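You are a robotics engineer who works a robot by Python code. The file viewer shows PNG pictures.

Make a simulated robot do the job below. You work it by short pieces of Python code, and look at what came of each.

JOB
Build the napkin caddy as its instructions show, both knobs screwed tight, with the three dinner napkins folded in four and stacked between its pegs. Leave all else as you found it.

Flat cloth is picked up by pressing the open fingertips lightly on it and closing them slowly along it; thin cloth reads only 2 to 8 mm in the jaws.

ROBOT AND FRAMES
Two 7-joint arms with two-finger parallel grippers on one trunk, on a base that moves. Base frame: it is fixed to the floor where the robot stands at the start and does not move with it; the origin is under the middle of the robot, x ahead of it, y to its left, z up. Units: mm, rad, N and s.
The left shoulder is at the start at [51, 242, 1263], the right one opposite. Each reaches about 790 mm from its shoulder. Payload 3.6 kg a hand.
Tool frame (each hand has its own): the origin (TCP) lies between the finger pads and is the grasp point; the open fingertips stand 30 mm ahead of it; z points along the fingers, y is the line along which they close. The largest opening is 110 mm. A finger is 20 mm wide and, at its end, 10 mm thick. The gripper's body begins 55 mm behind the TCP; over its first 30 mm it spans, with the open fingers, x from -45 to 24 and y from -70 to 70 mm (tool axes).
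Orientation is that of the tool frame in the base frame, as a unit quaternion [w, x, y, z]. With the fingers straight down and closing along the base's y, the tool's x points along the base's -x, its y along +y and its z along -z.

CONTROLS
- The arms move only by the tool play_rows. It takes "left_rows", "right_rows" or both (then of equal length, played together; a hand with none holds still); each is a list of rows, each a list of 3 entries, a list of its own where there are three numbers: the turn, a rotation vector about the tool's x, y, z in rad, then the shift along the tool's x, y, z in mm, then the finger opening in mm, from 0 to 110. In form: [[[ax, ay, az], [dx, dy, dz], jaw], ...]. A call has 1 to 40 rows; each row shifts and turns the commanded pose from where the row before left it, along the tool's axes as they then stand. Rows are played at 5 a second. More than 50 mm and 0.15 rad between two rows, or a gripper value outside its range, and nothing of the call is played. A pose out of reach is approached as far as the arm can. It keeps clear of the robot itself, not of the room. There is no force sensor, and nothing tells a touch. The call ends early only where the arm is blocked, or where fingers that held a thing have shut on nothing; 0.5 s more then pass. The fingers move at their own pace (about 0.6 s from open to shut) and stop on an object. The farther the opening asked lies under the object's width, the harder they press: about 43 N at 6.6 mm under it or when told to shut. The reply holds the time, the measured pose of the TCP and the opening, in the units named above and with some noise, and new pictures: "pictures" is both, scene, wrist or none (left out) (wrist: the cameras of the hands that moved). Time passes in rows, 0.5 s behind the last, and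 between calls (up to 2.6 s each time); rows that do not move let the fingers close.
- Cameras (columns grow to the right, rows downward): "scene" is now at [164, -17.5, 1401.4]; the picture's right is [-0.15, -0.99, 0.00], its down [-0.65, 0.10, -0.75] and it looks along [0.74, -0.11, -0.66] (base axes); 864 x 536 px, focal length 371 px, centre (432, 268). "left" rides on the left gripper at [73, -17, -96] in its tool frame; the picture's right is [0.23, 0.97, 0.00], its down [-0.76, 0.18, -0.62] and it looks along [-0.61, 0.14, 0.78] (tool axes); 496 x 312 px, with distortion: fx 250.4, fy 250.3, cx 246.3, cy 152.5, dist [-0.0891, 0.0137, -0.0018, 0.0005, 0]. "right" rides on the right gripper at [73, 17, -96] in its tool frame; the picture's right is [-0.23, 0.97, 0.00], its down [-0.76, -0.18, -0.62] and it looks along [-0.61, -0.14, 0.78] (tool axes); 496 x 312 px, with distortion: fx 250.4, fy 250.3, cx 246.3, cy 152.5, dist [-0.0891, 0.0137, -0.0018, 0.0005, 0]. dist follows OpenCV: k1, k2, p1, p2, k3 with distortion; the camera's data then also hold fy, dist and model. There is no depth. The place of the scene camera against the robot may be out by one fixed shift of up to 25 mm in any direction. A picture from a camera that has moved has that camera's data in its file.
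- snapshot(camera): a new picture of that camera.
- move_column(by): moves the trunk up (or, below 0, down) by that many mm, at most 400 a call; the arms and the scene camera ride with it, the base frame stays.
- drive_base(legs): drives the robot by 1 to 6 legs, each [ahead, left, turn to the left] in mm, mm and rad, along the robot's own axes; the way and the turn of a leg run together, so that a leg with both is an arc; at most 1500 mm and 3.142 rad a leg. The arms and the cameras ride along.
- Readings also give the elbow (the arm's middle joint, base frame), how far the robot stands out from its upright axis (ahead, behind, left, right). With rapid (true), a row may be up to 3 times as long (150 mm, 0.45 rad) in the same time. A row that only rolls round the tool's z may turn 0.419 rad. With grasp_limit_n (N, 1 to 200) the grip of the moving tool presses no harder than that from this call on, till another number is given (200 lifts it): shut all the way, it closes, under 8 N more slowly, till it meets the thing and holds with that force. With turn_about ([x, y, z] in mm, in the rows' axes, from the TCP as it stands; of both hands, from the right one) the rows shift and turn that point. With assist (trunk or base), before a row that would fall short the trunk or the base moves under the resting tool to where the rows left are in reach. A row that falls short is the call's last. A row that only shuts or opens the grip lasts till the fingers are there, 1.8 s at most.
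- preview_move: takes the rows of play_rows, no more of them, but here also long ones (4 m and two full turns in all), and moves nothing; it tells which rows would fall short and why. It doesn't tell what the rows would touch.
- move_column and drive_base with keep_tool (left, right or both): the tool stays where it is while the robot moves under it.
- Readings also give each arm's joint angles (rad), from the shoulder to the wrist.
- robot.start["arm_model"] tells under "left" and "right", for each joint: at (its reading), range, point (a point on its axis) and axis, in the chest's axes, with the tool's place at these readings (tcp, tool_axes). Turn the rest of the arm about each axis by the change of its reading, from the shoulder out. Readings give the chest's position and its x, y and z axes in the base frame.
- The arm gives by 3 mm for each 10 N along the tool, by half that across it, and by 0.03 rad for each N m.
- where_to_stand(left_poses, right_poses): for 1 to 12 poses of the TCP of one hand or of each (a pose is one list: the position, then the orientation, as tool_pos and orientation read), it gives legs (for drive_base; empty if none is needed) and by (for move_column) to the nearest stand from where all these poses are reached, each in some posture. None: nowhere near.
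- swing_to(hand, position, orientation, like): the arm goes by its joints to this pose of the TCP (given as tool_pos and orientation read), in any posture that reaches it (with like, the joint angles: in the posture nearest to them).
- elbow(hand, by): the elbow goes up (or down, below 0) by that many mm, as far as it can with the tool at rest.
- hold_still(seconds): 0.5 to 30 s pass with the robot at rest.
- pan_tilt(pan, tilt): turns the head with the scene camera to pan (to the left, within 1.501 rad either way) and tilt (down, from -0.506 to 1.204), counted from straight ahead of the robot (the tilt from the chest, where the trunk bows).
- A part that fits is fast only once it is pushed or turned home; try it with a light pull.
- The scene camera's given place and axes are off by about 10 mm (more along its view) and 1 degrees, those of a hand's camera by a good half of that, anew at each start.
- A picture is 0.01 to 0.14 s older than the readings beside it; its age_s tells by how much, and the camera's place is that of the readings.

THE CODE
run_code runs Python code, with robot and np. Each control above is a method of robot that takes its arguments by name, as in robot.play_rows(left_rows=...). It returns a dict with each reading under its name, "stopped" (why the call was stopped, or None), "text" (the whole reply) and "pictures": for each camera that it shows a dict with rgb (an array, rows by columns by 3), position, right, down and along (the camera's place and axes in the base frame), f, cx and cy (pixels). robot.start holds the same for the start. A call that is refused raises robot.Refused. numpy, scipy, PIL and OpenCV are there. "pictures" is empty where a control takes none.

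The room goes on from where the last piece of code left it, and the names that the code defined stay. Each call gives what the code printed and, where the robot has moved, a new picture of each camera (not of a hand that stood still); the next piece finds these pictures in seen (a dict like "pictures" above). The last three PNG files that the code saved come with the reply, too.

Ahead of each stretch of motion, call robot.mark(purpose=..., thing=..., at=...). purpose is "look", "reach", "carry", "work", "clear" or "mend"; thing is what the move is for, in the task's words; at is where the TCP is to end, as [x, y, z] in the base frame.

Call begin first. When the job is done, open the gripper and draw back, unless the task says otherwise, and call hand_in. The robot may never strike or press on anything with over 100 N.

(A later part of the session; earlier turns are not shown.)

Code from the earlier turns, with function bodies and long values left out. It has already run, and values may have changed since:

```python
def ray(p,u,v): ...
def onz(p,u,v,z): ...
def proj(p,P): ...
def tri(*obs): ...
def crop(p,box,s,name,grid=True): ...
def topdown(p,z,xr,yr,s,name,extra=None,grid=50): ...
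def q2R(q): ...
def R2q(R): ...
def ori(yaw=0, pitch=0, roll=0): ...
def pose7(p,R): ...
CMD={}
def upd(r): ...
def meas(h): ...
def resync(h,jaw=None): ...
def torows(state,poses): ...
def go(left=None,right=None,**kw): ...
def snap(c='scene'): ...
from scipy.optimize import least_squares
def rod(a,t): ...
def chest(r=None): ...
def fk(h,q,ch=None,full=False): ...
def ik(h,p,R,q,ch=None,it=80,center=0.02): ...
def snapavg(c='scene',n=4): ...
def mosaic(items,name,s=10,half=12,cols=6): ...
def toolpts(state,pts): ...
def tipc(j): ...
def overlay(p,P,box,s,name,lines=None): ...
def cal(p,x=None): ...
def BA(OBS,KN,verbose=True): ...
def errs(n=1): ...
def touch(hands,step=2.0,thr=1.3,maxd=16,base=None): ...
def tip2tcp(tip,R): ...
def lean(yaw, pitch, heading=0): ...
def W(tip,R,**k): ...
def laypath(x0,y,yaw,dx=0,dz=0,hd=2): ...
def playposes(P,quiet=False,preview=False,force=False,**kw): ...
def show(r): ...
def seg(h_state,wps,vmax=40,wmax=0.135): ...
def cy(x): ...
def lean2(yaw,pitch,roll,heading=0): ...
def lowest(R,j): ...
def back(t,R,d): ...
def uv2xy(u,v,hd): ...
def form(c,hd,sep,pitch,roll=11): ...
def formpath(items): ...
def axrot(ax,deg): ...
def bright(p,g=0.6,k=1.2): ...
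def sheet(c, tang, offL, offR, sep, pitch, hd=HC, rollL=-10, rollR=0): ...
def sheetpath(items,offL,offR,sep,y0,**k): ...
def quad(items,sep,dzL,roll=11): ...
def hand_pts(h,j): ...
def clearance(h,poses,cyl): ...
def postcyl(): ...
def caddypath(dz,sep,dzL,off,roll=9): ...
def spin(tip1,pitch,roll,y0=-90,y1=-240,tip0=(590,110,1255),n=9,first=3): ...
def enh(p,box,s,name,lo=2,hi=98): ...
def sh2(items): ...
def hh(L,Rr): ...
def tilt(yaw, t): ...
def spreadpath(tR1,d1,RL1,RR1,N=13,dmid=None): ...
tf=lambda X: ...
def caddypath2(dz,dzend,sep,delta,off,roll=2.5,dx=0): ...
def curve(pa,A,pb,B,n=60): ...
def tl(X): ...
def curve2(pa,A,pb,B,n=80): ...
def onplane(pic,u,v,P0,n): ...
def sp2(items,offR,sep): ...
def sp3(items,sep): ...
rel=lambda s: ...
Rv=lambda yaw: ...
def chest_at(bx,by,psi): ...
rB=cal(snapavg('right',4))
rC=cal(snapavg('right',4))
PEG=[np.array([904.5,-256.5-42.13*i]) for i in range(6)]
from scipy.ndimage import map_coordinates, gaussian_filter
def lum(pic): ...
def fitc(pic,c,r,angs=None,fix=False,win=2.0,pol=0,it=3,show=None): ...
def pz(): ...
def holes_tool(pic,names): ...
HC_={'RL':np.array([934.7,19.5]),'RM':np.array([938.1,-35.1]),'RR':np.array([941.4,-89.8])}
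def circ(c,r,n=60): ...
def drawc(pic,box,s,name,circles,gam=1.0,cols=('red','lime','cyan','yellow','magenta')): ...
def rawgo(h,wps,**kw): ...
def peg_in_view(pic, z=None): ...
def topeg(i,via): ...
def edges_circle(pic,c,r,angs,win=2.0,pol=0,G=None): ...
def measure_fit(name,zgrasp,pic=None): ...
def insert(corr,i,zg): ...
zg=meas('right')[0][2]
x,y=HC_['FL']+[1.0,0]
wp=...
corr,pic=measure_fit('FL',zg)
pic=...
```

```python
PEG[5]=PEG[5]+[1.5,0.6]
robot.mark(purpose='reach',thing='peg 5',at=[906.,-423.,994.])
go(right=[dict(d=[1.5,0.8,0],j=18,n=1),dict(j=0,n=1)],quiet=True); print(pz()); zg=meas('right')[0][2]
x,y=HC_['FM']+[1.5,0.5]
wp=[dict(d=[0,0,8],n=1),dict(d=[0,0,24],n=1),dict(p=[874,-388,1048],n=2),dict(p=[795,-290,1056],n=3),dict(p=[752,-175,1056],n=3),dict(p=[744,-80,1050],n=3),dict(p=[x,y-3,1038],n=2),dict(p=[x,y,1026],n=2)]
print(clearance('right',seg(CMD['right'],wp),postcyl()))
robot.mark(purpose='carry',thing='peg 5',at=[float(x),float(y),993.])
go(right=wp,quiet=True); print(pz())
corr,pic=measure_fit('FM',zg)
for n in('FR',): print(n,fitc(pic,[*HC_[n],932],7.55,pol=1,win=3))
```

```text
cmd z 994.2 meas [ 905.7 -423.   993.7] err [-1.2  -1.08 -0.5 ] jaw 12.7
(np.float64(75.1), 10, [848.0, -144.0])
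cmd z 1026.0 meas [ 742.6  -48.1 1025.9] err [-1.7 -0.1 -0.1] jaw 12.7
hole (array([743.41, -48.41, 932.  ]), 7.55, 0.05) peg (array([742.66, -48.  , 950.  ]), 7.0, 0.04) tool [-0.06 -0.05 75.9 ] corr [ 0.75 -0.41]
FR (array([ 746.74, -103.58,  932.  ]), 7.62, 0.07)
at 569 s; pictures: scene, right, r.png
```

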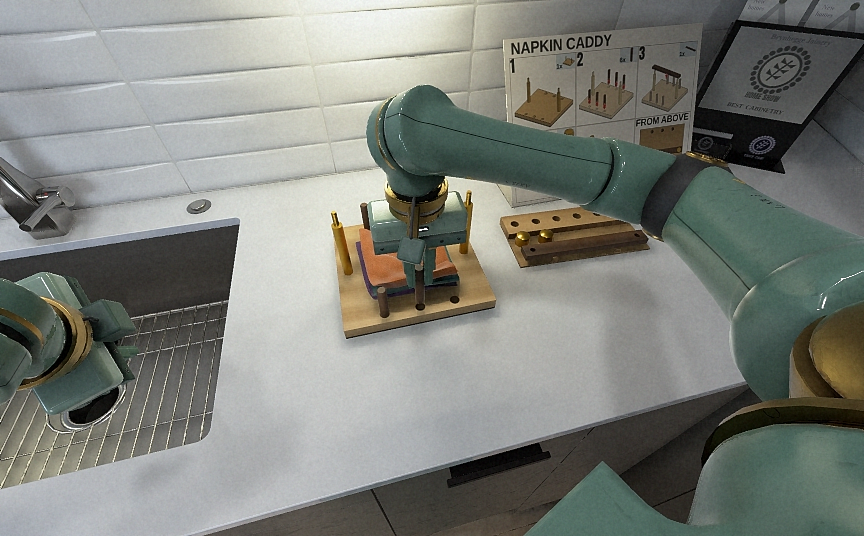

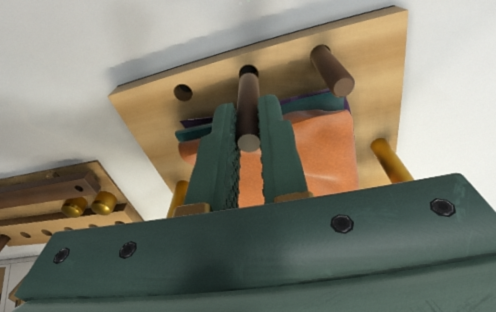

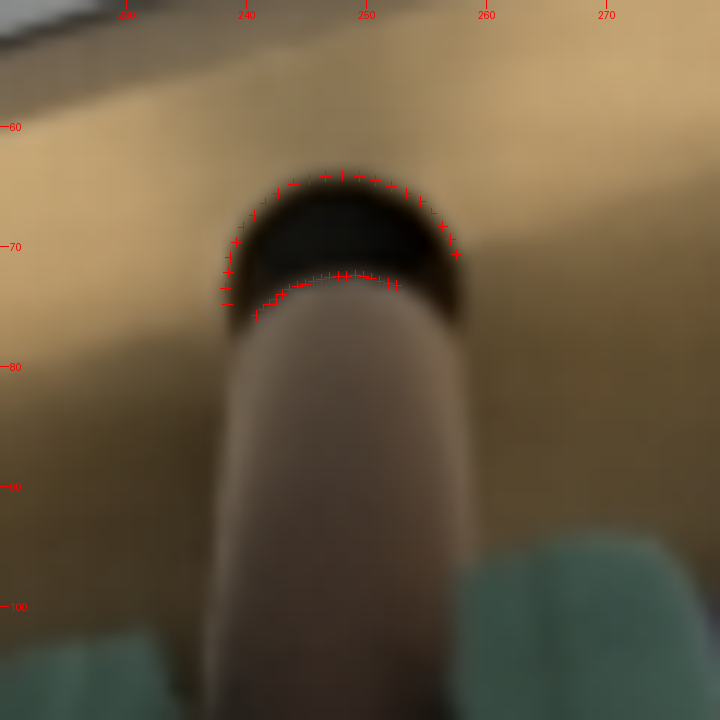

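```python
HC_['FR']=np.array([747.,-103.4])
insert(corr+[-0.35,0],5,zg+1.3)
pic=topeg(5,[dict(p=[745,-95,1054],n=2),dict(p=[760,-210,1057],n=3),dict(p=[812,-330,1057],n=3),dict(p=[880,-432,1052],n=3)])
crop(pic,(190,60,310,170),7,'r.png')
```

```text
cmd z 1003.7 meas [ 743.5  -48.6 1004.1] err [-1.2  -0.19  0.4 ] jaw 12.7
cmd z 985.2 meas [743.4 -48.7 994.1] err [-1.3  -0.29  8.9 ] jaw 12.7
(np.float64(73.5), 3, [848.0, -144.0])
cmd z 994.2 meas [ 906.4 -464.8  993.9] err [-0.5  -0.55 -0.3 ] jaw 25.1
(array([ 908.22, -465.16,  985.8 ]), array([-1.83, -0.38,  8.1 ]), 0.09)
at 576 s; pictures: scene, right, r.png
```

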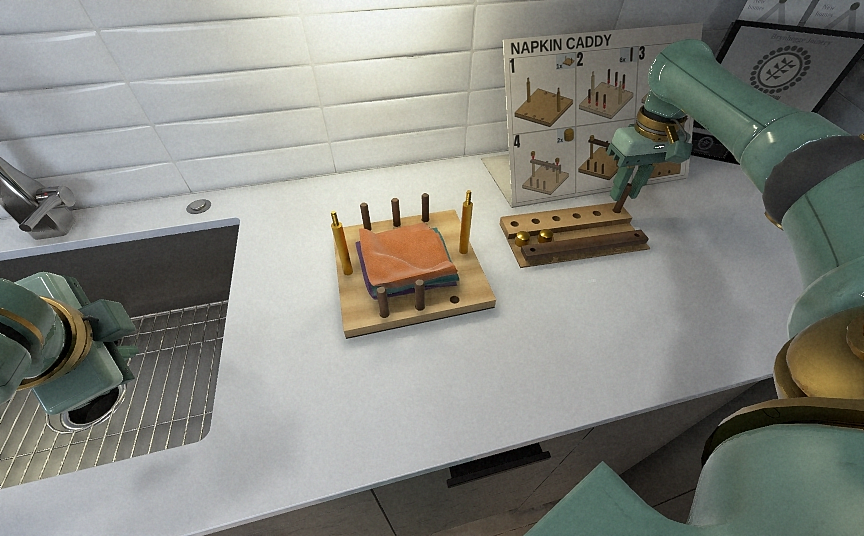

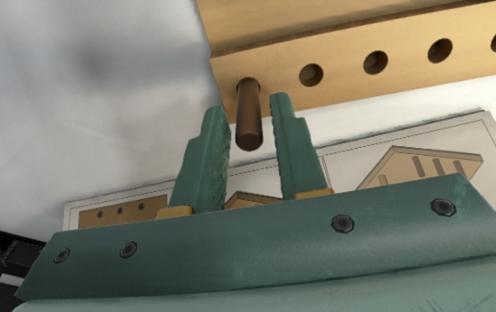

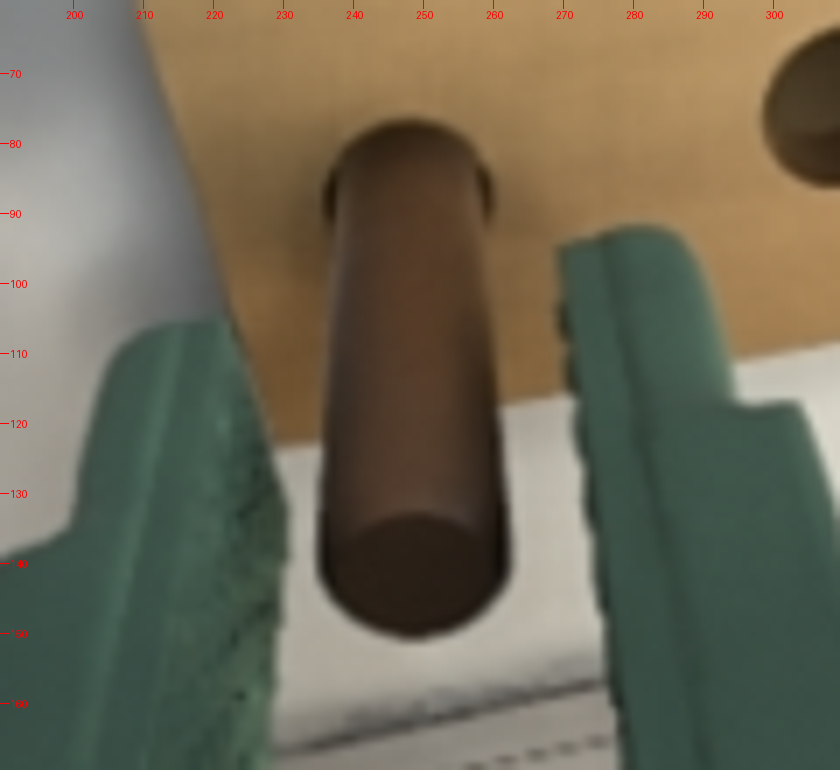

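```python
robot.mark(purpose='reach',thing='peg 6',at=[907.,-465.,994.])
go(right=[dict(d=[0.3,0,0],j=18,n=1),dict(j=0,n=1)],quiet=True); print(pz()); zg=meas('right')[0][2]
x,y=HC_['FR']+[1.5,0.2]
robot.mark(purpose='carry',thing='peg 6',at=[float(x),float(y),994.])
go(right=[dict(d=[0,0,8],n=1),dict(d=[0,0,24],n=1),dict(p=[878,-430,1046],n=2),dict(p=[815,-345,1052],n=3)],quiet=True)
rBar=cal(snapavg('right',4)); crop(rBar,(0,0,496,230),2.4,'a.png')
wp=[dict(p=[762,-235,1056],n=3),dict(p=[749,-135,1050],n=3),dict(p=[x,y-3,1038],n=2),dict(p=[x,y,1026],n=2)]
go(right=wp,quiet=True); print(pz())
corr,pic=measure_fit('FR',zg)
```

```text
cmd z 994.2 meas [ 906.8 -464.7  994.2] err [-0.4  -0.45  0.  ] jaw 12.7
cmd z 1026.0 meas [ 747.7 -103.2 1025.6] err [-0.8  0.  -0.4] jaw 12.7
hole (array([ 747.04, -103.35,  932.  ]), 7.55, 0.05) peg (array([ 747.2 , -103.24,  949.2 ]), 7.0, 0.05) tool [ 0.35 -0.34 76.4 ] corr [-0.16 -0.11]
at 581 s; pictures: scene, right, a.png, r.png
```

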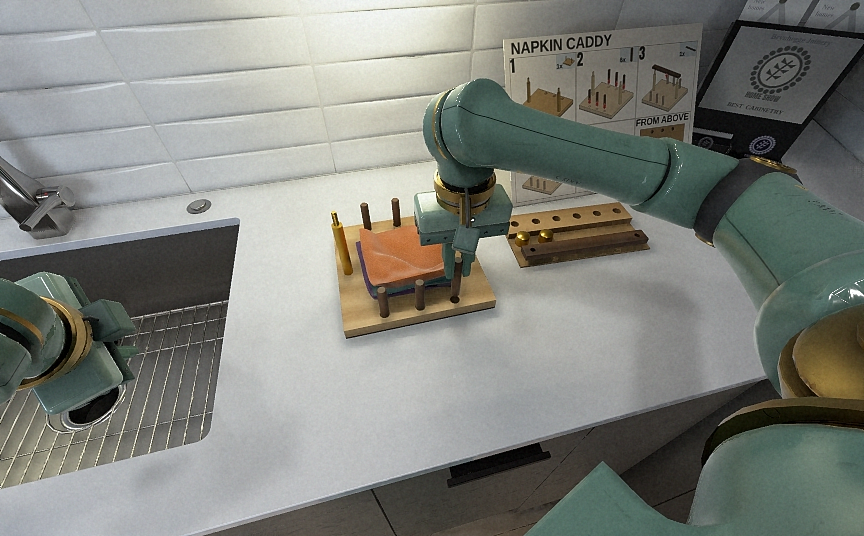

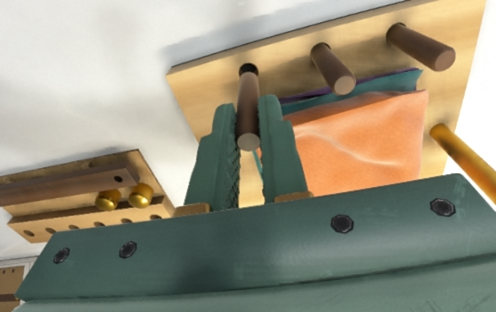

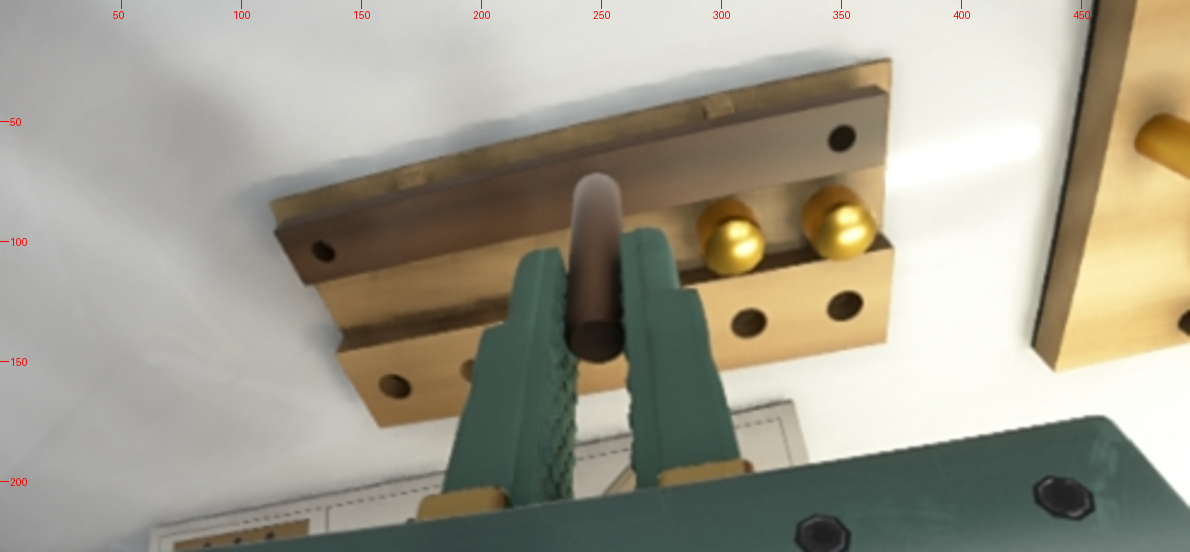

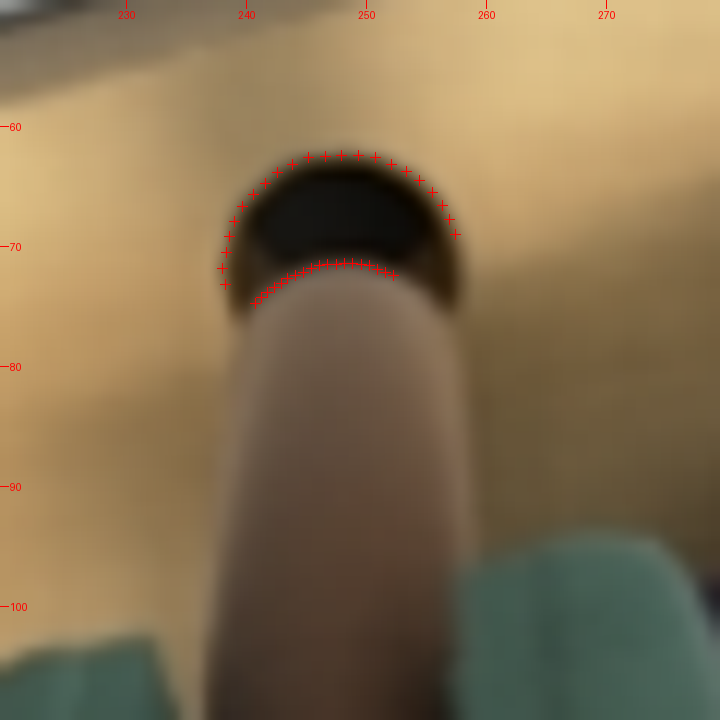

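```python
picFR=pic
insert(corr+[-0.35,0],6,zg+1.7)
for nm,a,b,c in [('h1',(349.7,56.5),(251.6,108.5),(118.5,178.5)),('h2',(133.5,103.6),(92.8,141.2),None)]:
    print(nm,tri((rBar,*a),(rB,*b)), tri((rBar,*a),(picFR,*c)) if c else '')
for z in(928,931,934):
    h1=fitc(rBar,onz(rBar,349.7,56.5,z),4.7,pol=1);h2=fitc(rBar,onz(rBar,133.5,103.6,z),4.7,pol=1)
    print(z,h1,h2,np.linalg.norm(h1[0]-h2[0]).round(2))
crop(rBar,(270,15,390,125),9,'a.png'); crop(rBar,(100,60,220,150),9,'r.png')
sK=cal(snapavg('scene',4)); crop(sK,(310,170,510,345),5.5,'s2.png')
```

```text
cmd z 1004.6 meas [ 747.3 -103.6 1004.9] err [-0.69 -0.29  0.3 ] jaw 12.7
cmd z 986.1 meas [ 746.6 -103.3  993.9] err [-1.39  0.01  7.8 ] jaw 12.7
h1 (array([ 825. , -262.2,  936. ]), [0.3, 0.3]) (array([ 826.1, -261.5,  934.5]), [0.8, 0.8])
h2 (array([ 825.6, -459.7,  938. ]), [0.1, 0.1]) 
928 (array([ 828.66, -258.99,  928.  ]), 5.08, 0.04) (array([ 830.83, -465.41,  928.  ]), 4.89, 0.22) 206.43
931 (array([ 827.49, -259.98,  931.  ]), 5.01, 0.04) (array([ 829.63, -463.56,  931.  ]), 4.82, 0.21) 203.59
934 (array([ 826.32, -260.96,  934.  ]), 4.94, 0.04) (array([ 828.44, -461.7 ,  934.  ]), 4.75, 0.21) 200.75
at 584 s; pictures: scene, right, a.png, r.png, s2.png
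```

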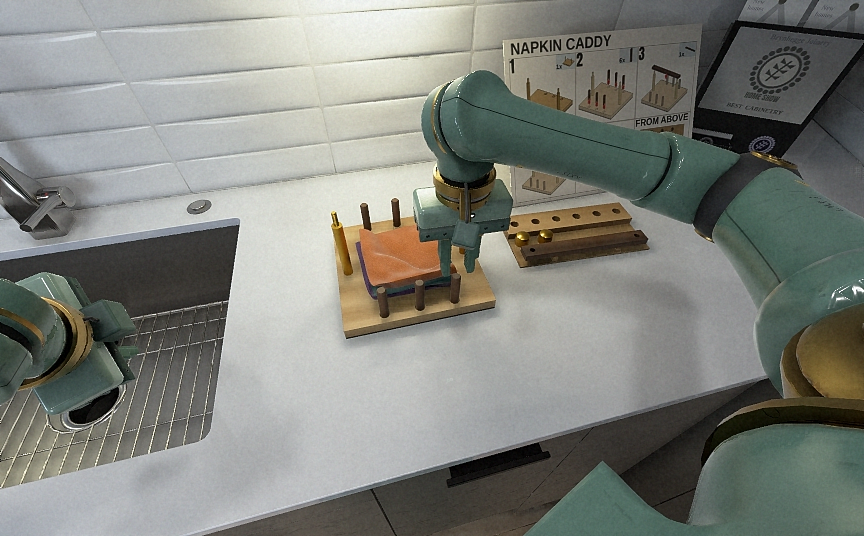

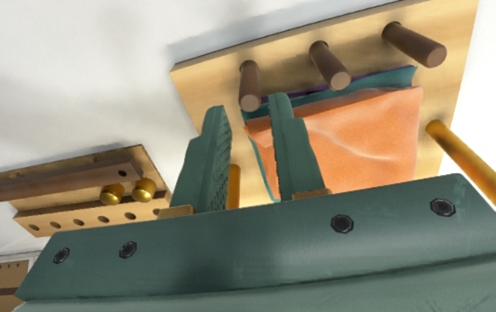

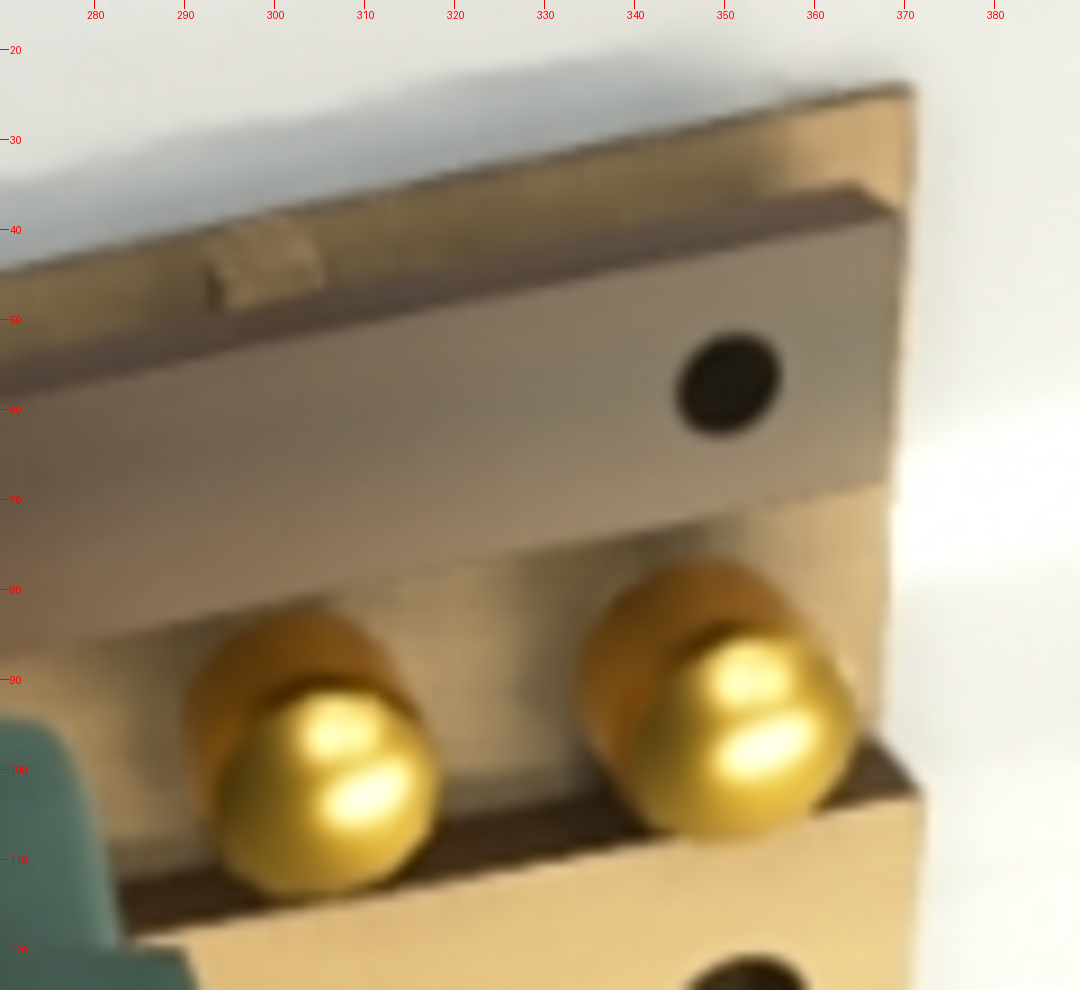

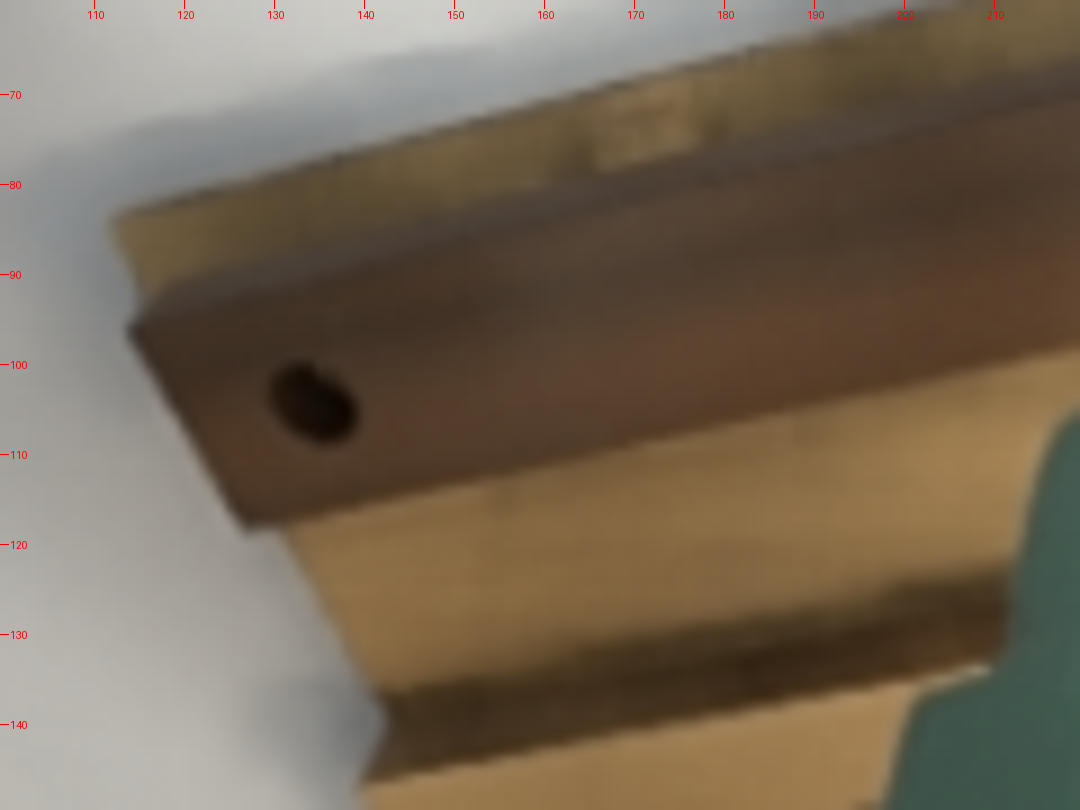

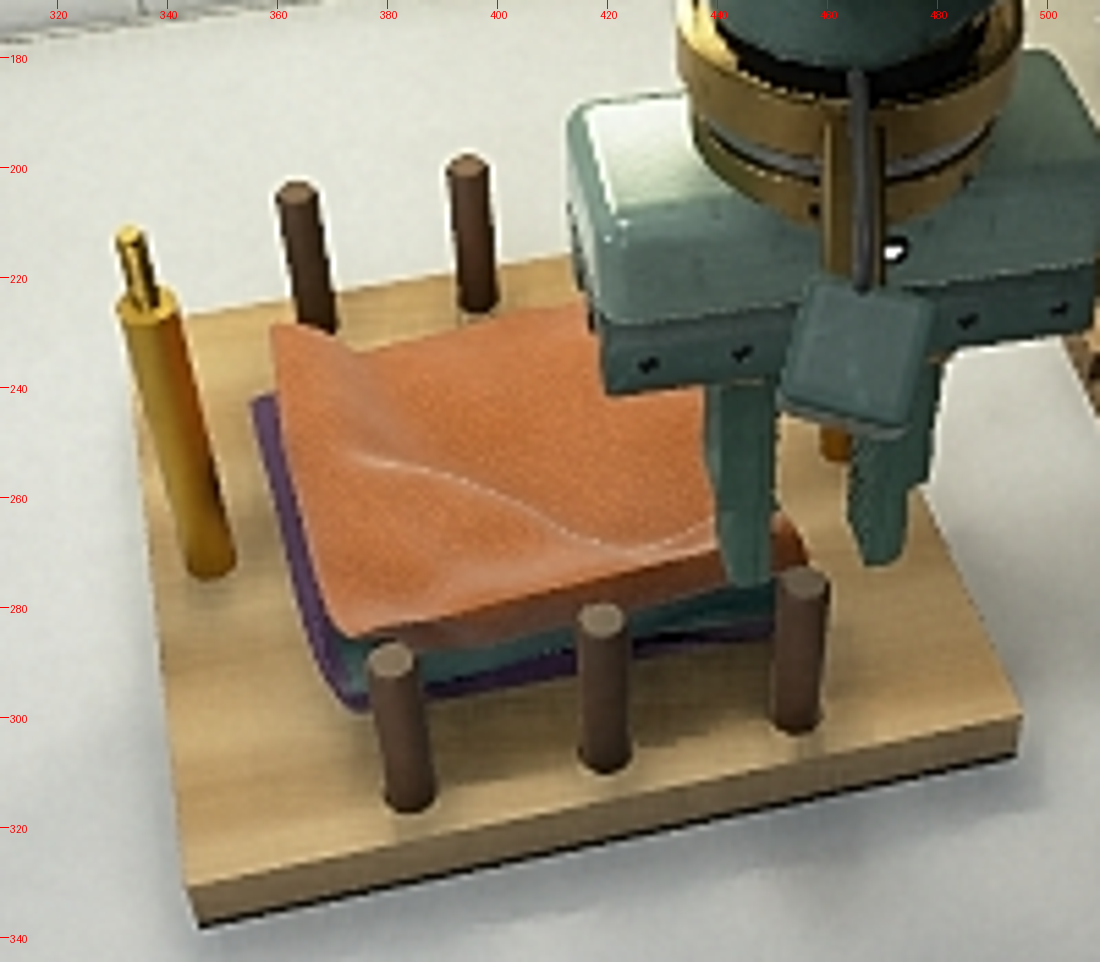

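```python
C=[onz(rBar,*uv,934.8) for uv in[(369,38.5),(367.6,68),(113.7,95.5),(126.5,118.5)]]; print(np.array(C)); 
o,d=ray(rBar,364.7,35.2); t=(C[0][:2]-o[:2])@d[:2]/(d[:2]@d[:2]); print('bottom corner',o+t*d)
print('plate corner',onz(rBar,370.5,24,912),'step',onz(rBar,371.7,103,928),onz(rBar,139.5,146,928))
print('knob1',tri((rBar,352,96.5),(rC,238,30.5)),'knob2',tri((rBar,305.5,102.5),(rC,184.3,39)))
print('knob feet',fitc(rBar,onz(rBar,346,89.5,912),12,np.arange(150,290,8),pol=1,win=2),fitc(rBar,onz(rBar,302,95,912),12,np.arange(150,290,8),pol=1,win=2))
RB=ori(90.6)
wp=[dict(p=[750,-140,1052],R=ori(10),j=30,n=2),dict(p=[775,-240,1052],R=ori(40),j=38,n=4),dict(p=[810,-320,1035],R=ori(75),j=42,n=5),dict(p=[827.5,-358,1005],R=RB,j=42,n=3),dict(p=[827.8,-360.5,990],R=RB,j=42,n=2)]
print(clearance('right',seg(CMD['right'],wp),postcyl()))
go(right=wp,preview=True)
```

```text
[[ 813.17 -246.39  934.8 ]
 [ 838.27 -246.17  934.8 ]
 [ 814.82 -476.42  934.8 ]
 [ 840.52 -476.72  934.8 ]]
bottom corner [ 812.99 -246.24  924.91]
plate corner [ 808.33 -236.6   912.  ] step [ 878.15 -237.1   928.  ] [ 879.28 -484.78  928.  ]
knob1 (array([ 865.1, -258.4,  932.3]), [0.4, 0.4]) knob2 (array([ 861.8, -301.8,  933. ]), [0.1, 0.1])
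knob feet (array([ 868.88, -257.16,  912.  ]), 15.08, 0.52) (array([ 861.85, -301.52,  912.  ]), 12.58, 0.72)
(np.float64(66.1), 0, [848.0, -144.0])
every row is in reach
at 584 s; pictures: scene
```

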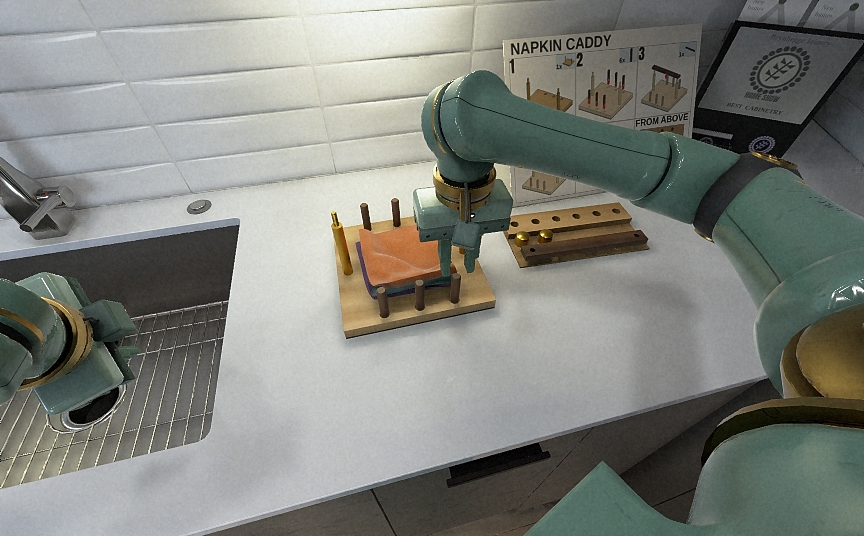

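```python
robot.mark(purpose='reach',thing='bar',at=[827.8,-360.5,956.])
wp[-1]=dict(p=[827.8,-360.5,1000],R=RB,j=42,n=2); wp[-2]=dict(p=[825,-353,1012],R=ori(88),j=42,n=2)
go(right=wp)
rB2=cal(snapavg('right',4)); crop(rB2,(150,0,350,220),4.5,'r.png')
```

```text
left [ 674.8  294.8 1050.5] open 21.6 err [ 0.1  0.1 -0.3] ang 0.003 q [1.752, 0.541, -1.866, 2.03, 1.346, -1.538, 0.585] elb [412.9, 483.0, 1280.1]
right [ 826.6 -361.4  999.6] open 40.7 err [-1.2 -0.9 -0.4] ang 0.004 q [0.349, 1.524, -0.443, 1.621, 2.021, -1.669, -0.593] elb [561.9, -468.8, 1243.0]
t 587.8 stopped None
at 588 s; pictures: scene, right, r.png
```

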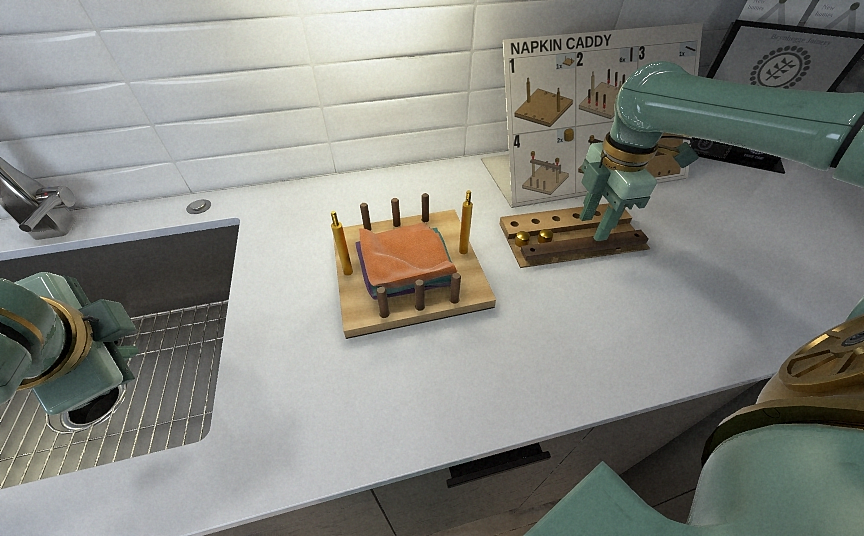

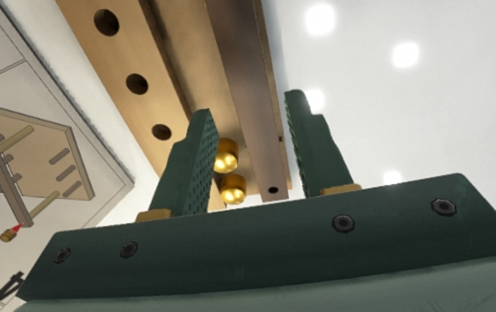

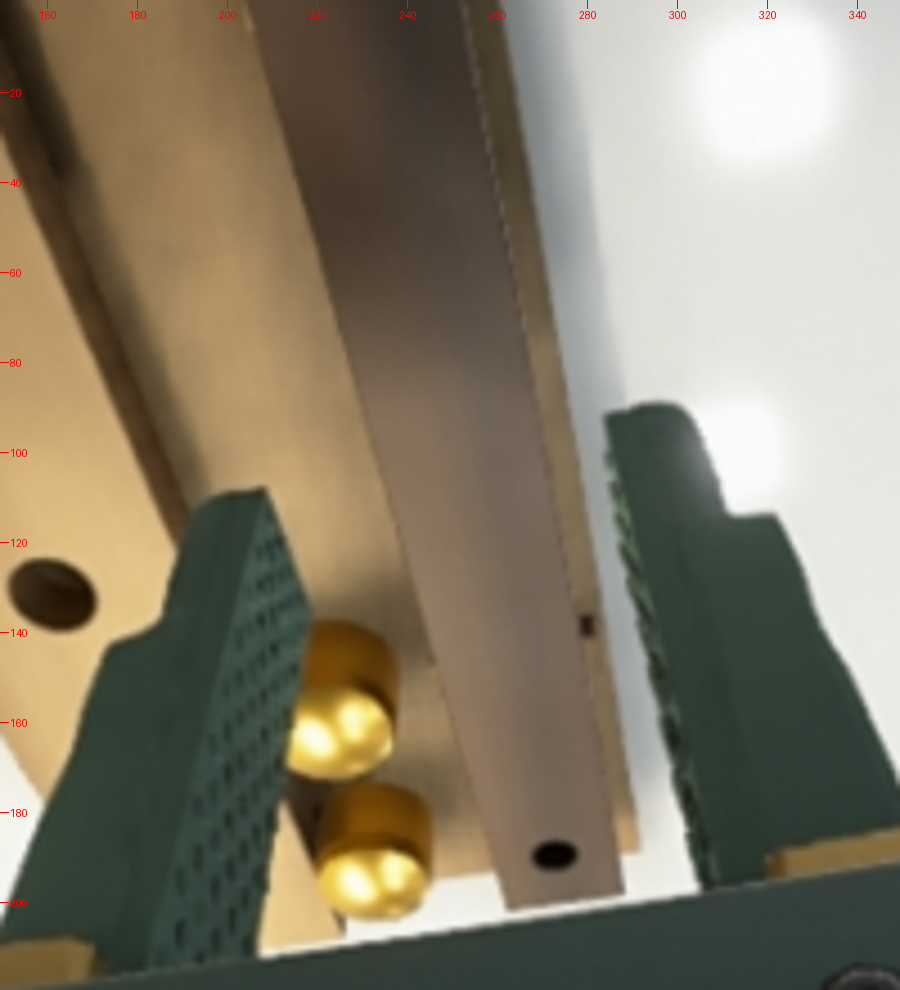

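```python
def fitline(pic,A,B,win=2.5,n=25,pol=0,show=None,ch=None):
    A=np.array(A,float);B=np.array(B,float); G=lum(pic) if ch is None else ch; u=(B-A)/np.linalg.norm(B-A); nv=np.array([-u[1],u[0],0]); s=np.linspace(-win,win,51); P=[]
    for t in np.linspace(0,1,n):
        Q=A+(B-A)*t; v=0
        for e in(-1,0,1):
            uv=proj(pic,Q+e*u+np.outer(s,nv)); v=v+map_coordinates(G,[uv[:,1],uv[:,0]],order=3,mode='nearest')
        g=np.gradient(v); g=np.abs(g) if pol==0 else g*pol; i=int(np.argmax(g))
        if g[i]<=1e-5 or i in(0,50): continue
        w=np.clip(g-0.5*g[i],0,None); lo=i;hi=i
        while lo>0 and w[lo-1]>0: lo-=1
        while hi<50 and w[hi+1]>0: hi+=1
        P.append((t,(w[lo:hi+1]*s[lo:hi+1]).sum()/w[lo:hi+1].sum()))
    P=np.array(P); f=least_squares(lambda x:x[0]*(1-P[:,0])+x[1]*P[:,0]-P[:,1],[np.median(P[:,1])]*2,loss='cauchy',f_scale=0.15)
    A2=A+nv*f.x[0];B2=B+nv*f.x[1]
    if show is not None: show.append(A+np.outer(P[:,0],B-A)+np.outer(P[:,1],nv))
    return A2.round(2),B2.round(2),round(float(np.degrees(np.arctan2(*(B2-A2)[1::-1]))),2),round(float(np.median(np.abs(f.fun))),2)
sh=[]
a=onz(rB2,206.5,10,934.8);b=onz(rB2,261,198,934.8); print('rear edge',fitline(rB2,a,b,show=sh))
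a=onz(rB2,253,10,934.8);b=onz(rB2,287.5,196,934.8); print('front edge',fitline(rB2,a,b,show=sh))
print('hole',fitc(rB2,onz(rB2,272.3,189.2,934.8),4.9,pol=1,show=sh),'end',onz(rB2,275,199.7,934.8))
print('hole tri',tri((rB2,272.3,189.2),(rBar,350.1,56.9)))
overlay(rB2,np.vstack(sh),(180,0,320,220),4.5,'r.png')
print('knob1',tri((rB2,232.3,195.5),(rBar,352,96.5)),'knob2',tri((rB2,224,162),(rBar,305.5,102.5)))
print(np.degrees(np.arctan2(*meas('right')[1].apply([-1,0,0])[1::-1])),meas('right')[1].apply([0,0,1]))
```

```text
rear edge (array([ 839.69, -411.61,  934.8 ]), array([ 838.28, -248.13,  934.8 ]), 90.49, 0.2)
front edge (array([ 813.66, -405.83,  934.8 ]), array([ 812.14, -245.57,  934.8 ]), 90.54, 0.16)
hole (array([ 825.48, -257.21,  934.8 ]), 4.72, 0.08) end [ 825.43 -242.82  934.8 ]
hole tri (array([ 824.9, -262.4,  938.3]), [0.7, 0.7])
knob1 (array([ 863.1, -259.2,  936.2]), [0.5, 0.5]) knob2 (array([ 859.1, -302.4,  938.2]), [0.2, 0.2])
90.81033625029939 [-0.  0. -1.]
at 588 s; pictures: r.png
```

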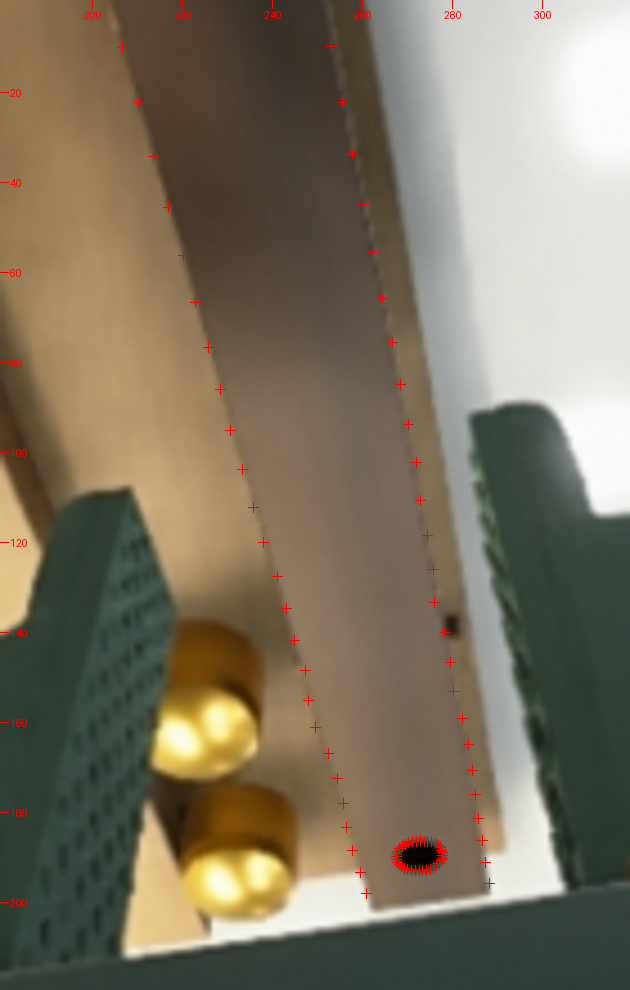

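```python
robot.mark(purpose='reach',thing='bar',at=[826.3,-360.5,957.])
go(right=[dict(p=[827.4,-359.8,975],R=ori(90.35),j=40,n=2),dict(p=[827.3,-359.8,957.5],j=36,n=2),dict(j=0,n=1)]); 
rB3=cal(snapavg('right',4)); crop(rB3,(150,0,350,220),4.5,'r.png')
sL=cal(snapavg('scene',4)); crop(sL,(490,190,670,280),6,'s2.png')
```

```text
left [ 674.7  294.9 1050.5] open 21.6 err [ 0.   0.2 -0.3] ang 0.003 q [1.752, 0.541, -1.866, 2.032, 1.347, -1.538, 0.585] elb [412.9, 483.0, 1280.1]
right [ 826.5 -360.   957.1] open 24.6 err [-0.8 -0.2 -0.4] ang 0.005 q [0.243, 1.424, -0.367, 1.578, 1.913, -1.63, -0.614] elb [564.1, -464.0, 1210.9]
t 589.4 stopped None
at 589 s; pictures: scene, right, r.png, s2.png
```

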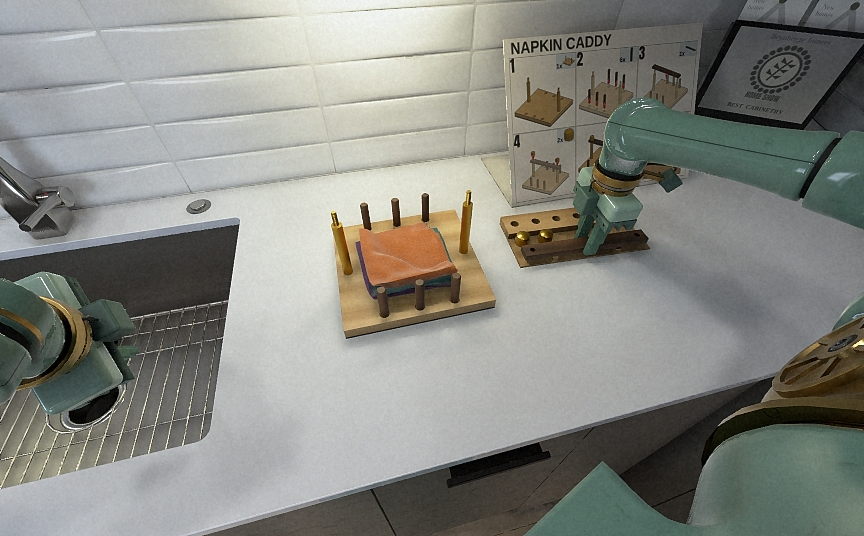

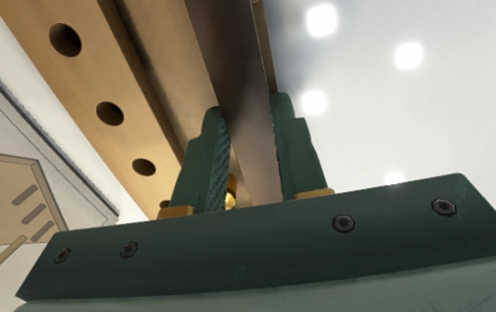

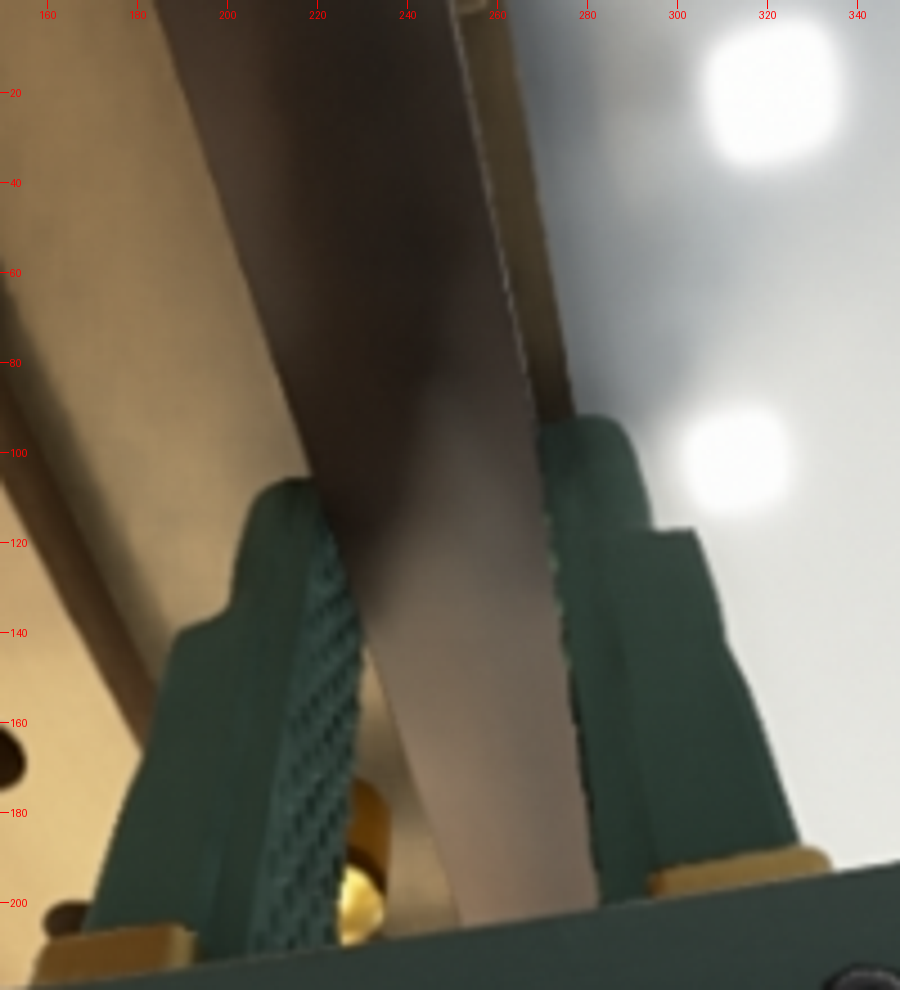

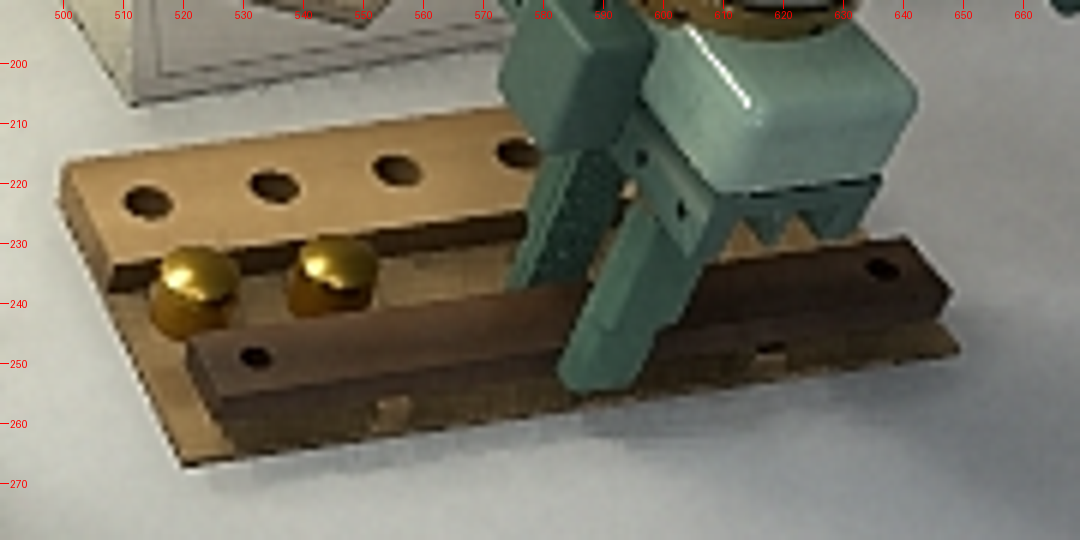

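```python
wp=[dict(d=[0,0,10],n=1),dict(d=[0,0,30],n=1),dict(p=[828,-345,1065],R=ori(91),n=2),dict(p=[831,-290,1105],R=ori(92),n=2),dict(p=[838,-150,1110],R=ori(93.3),n=4),dict(p=[841.5,-55,1106],n=3),dict(p=[841.8,-42,1099],n=2)]
robot.mark(purpose='carry',thing='bar',at=[841.,-42.,1068.])
go(right=wp)
rB4=cal(snapavg('right',4)); crop(rB4,(0,0,496,230),2.4,'r.png')
sM=cal(snapavg('scene',6)); crop(sM,(310,150,500,270),6.3,'s2.png')
```

```text
left [ 674.7  294.8 1050.5] open 21.6 err [ 0.   0.1 -0.3] ang 0.003 q [1.751, 0.539, -1.868, 2.03, 1.344, -1.538, 0.585] elb [413.0, 483.0, 1280.9]
right [ 840.7  -41.8 1099. ] open 24.6 err [-1.1  0.2  0. ] ang 0.002 q [1.356, 0.761, -1.035, 1.592, 2.278, -2.426, 0.452] elb [703.0, -282.2, 1204.9]
t 593.0 stopped None
at 593 s; pictures: scene, right, r.png, s2.png
```

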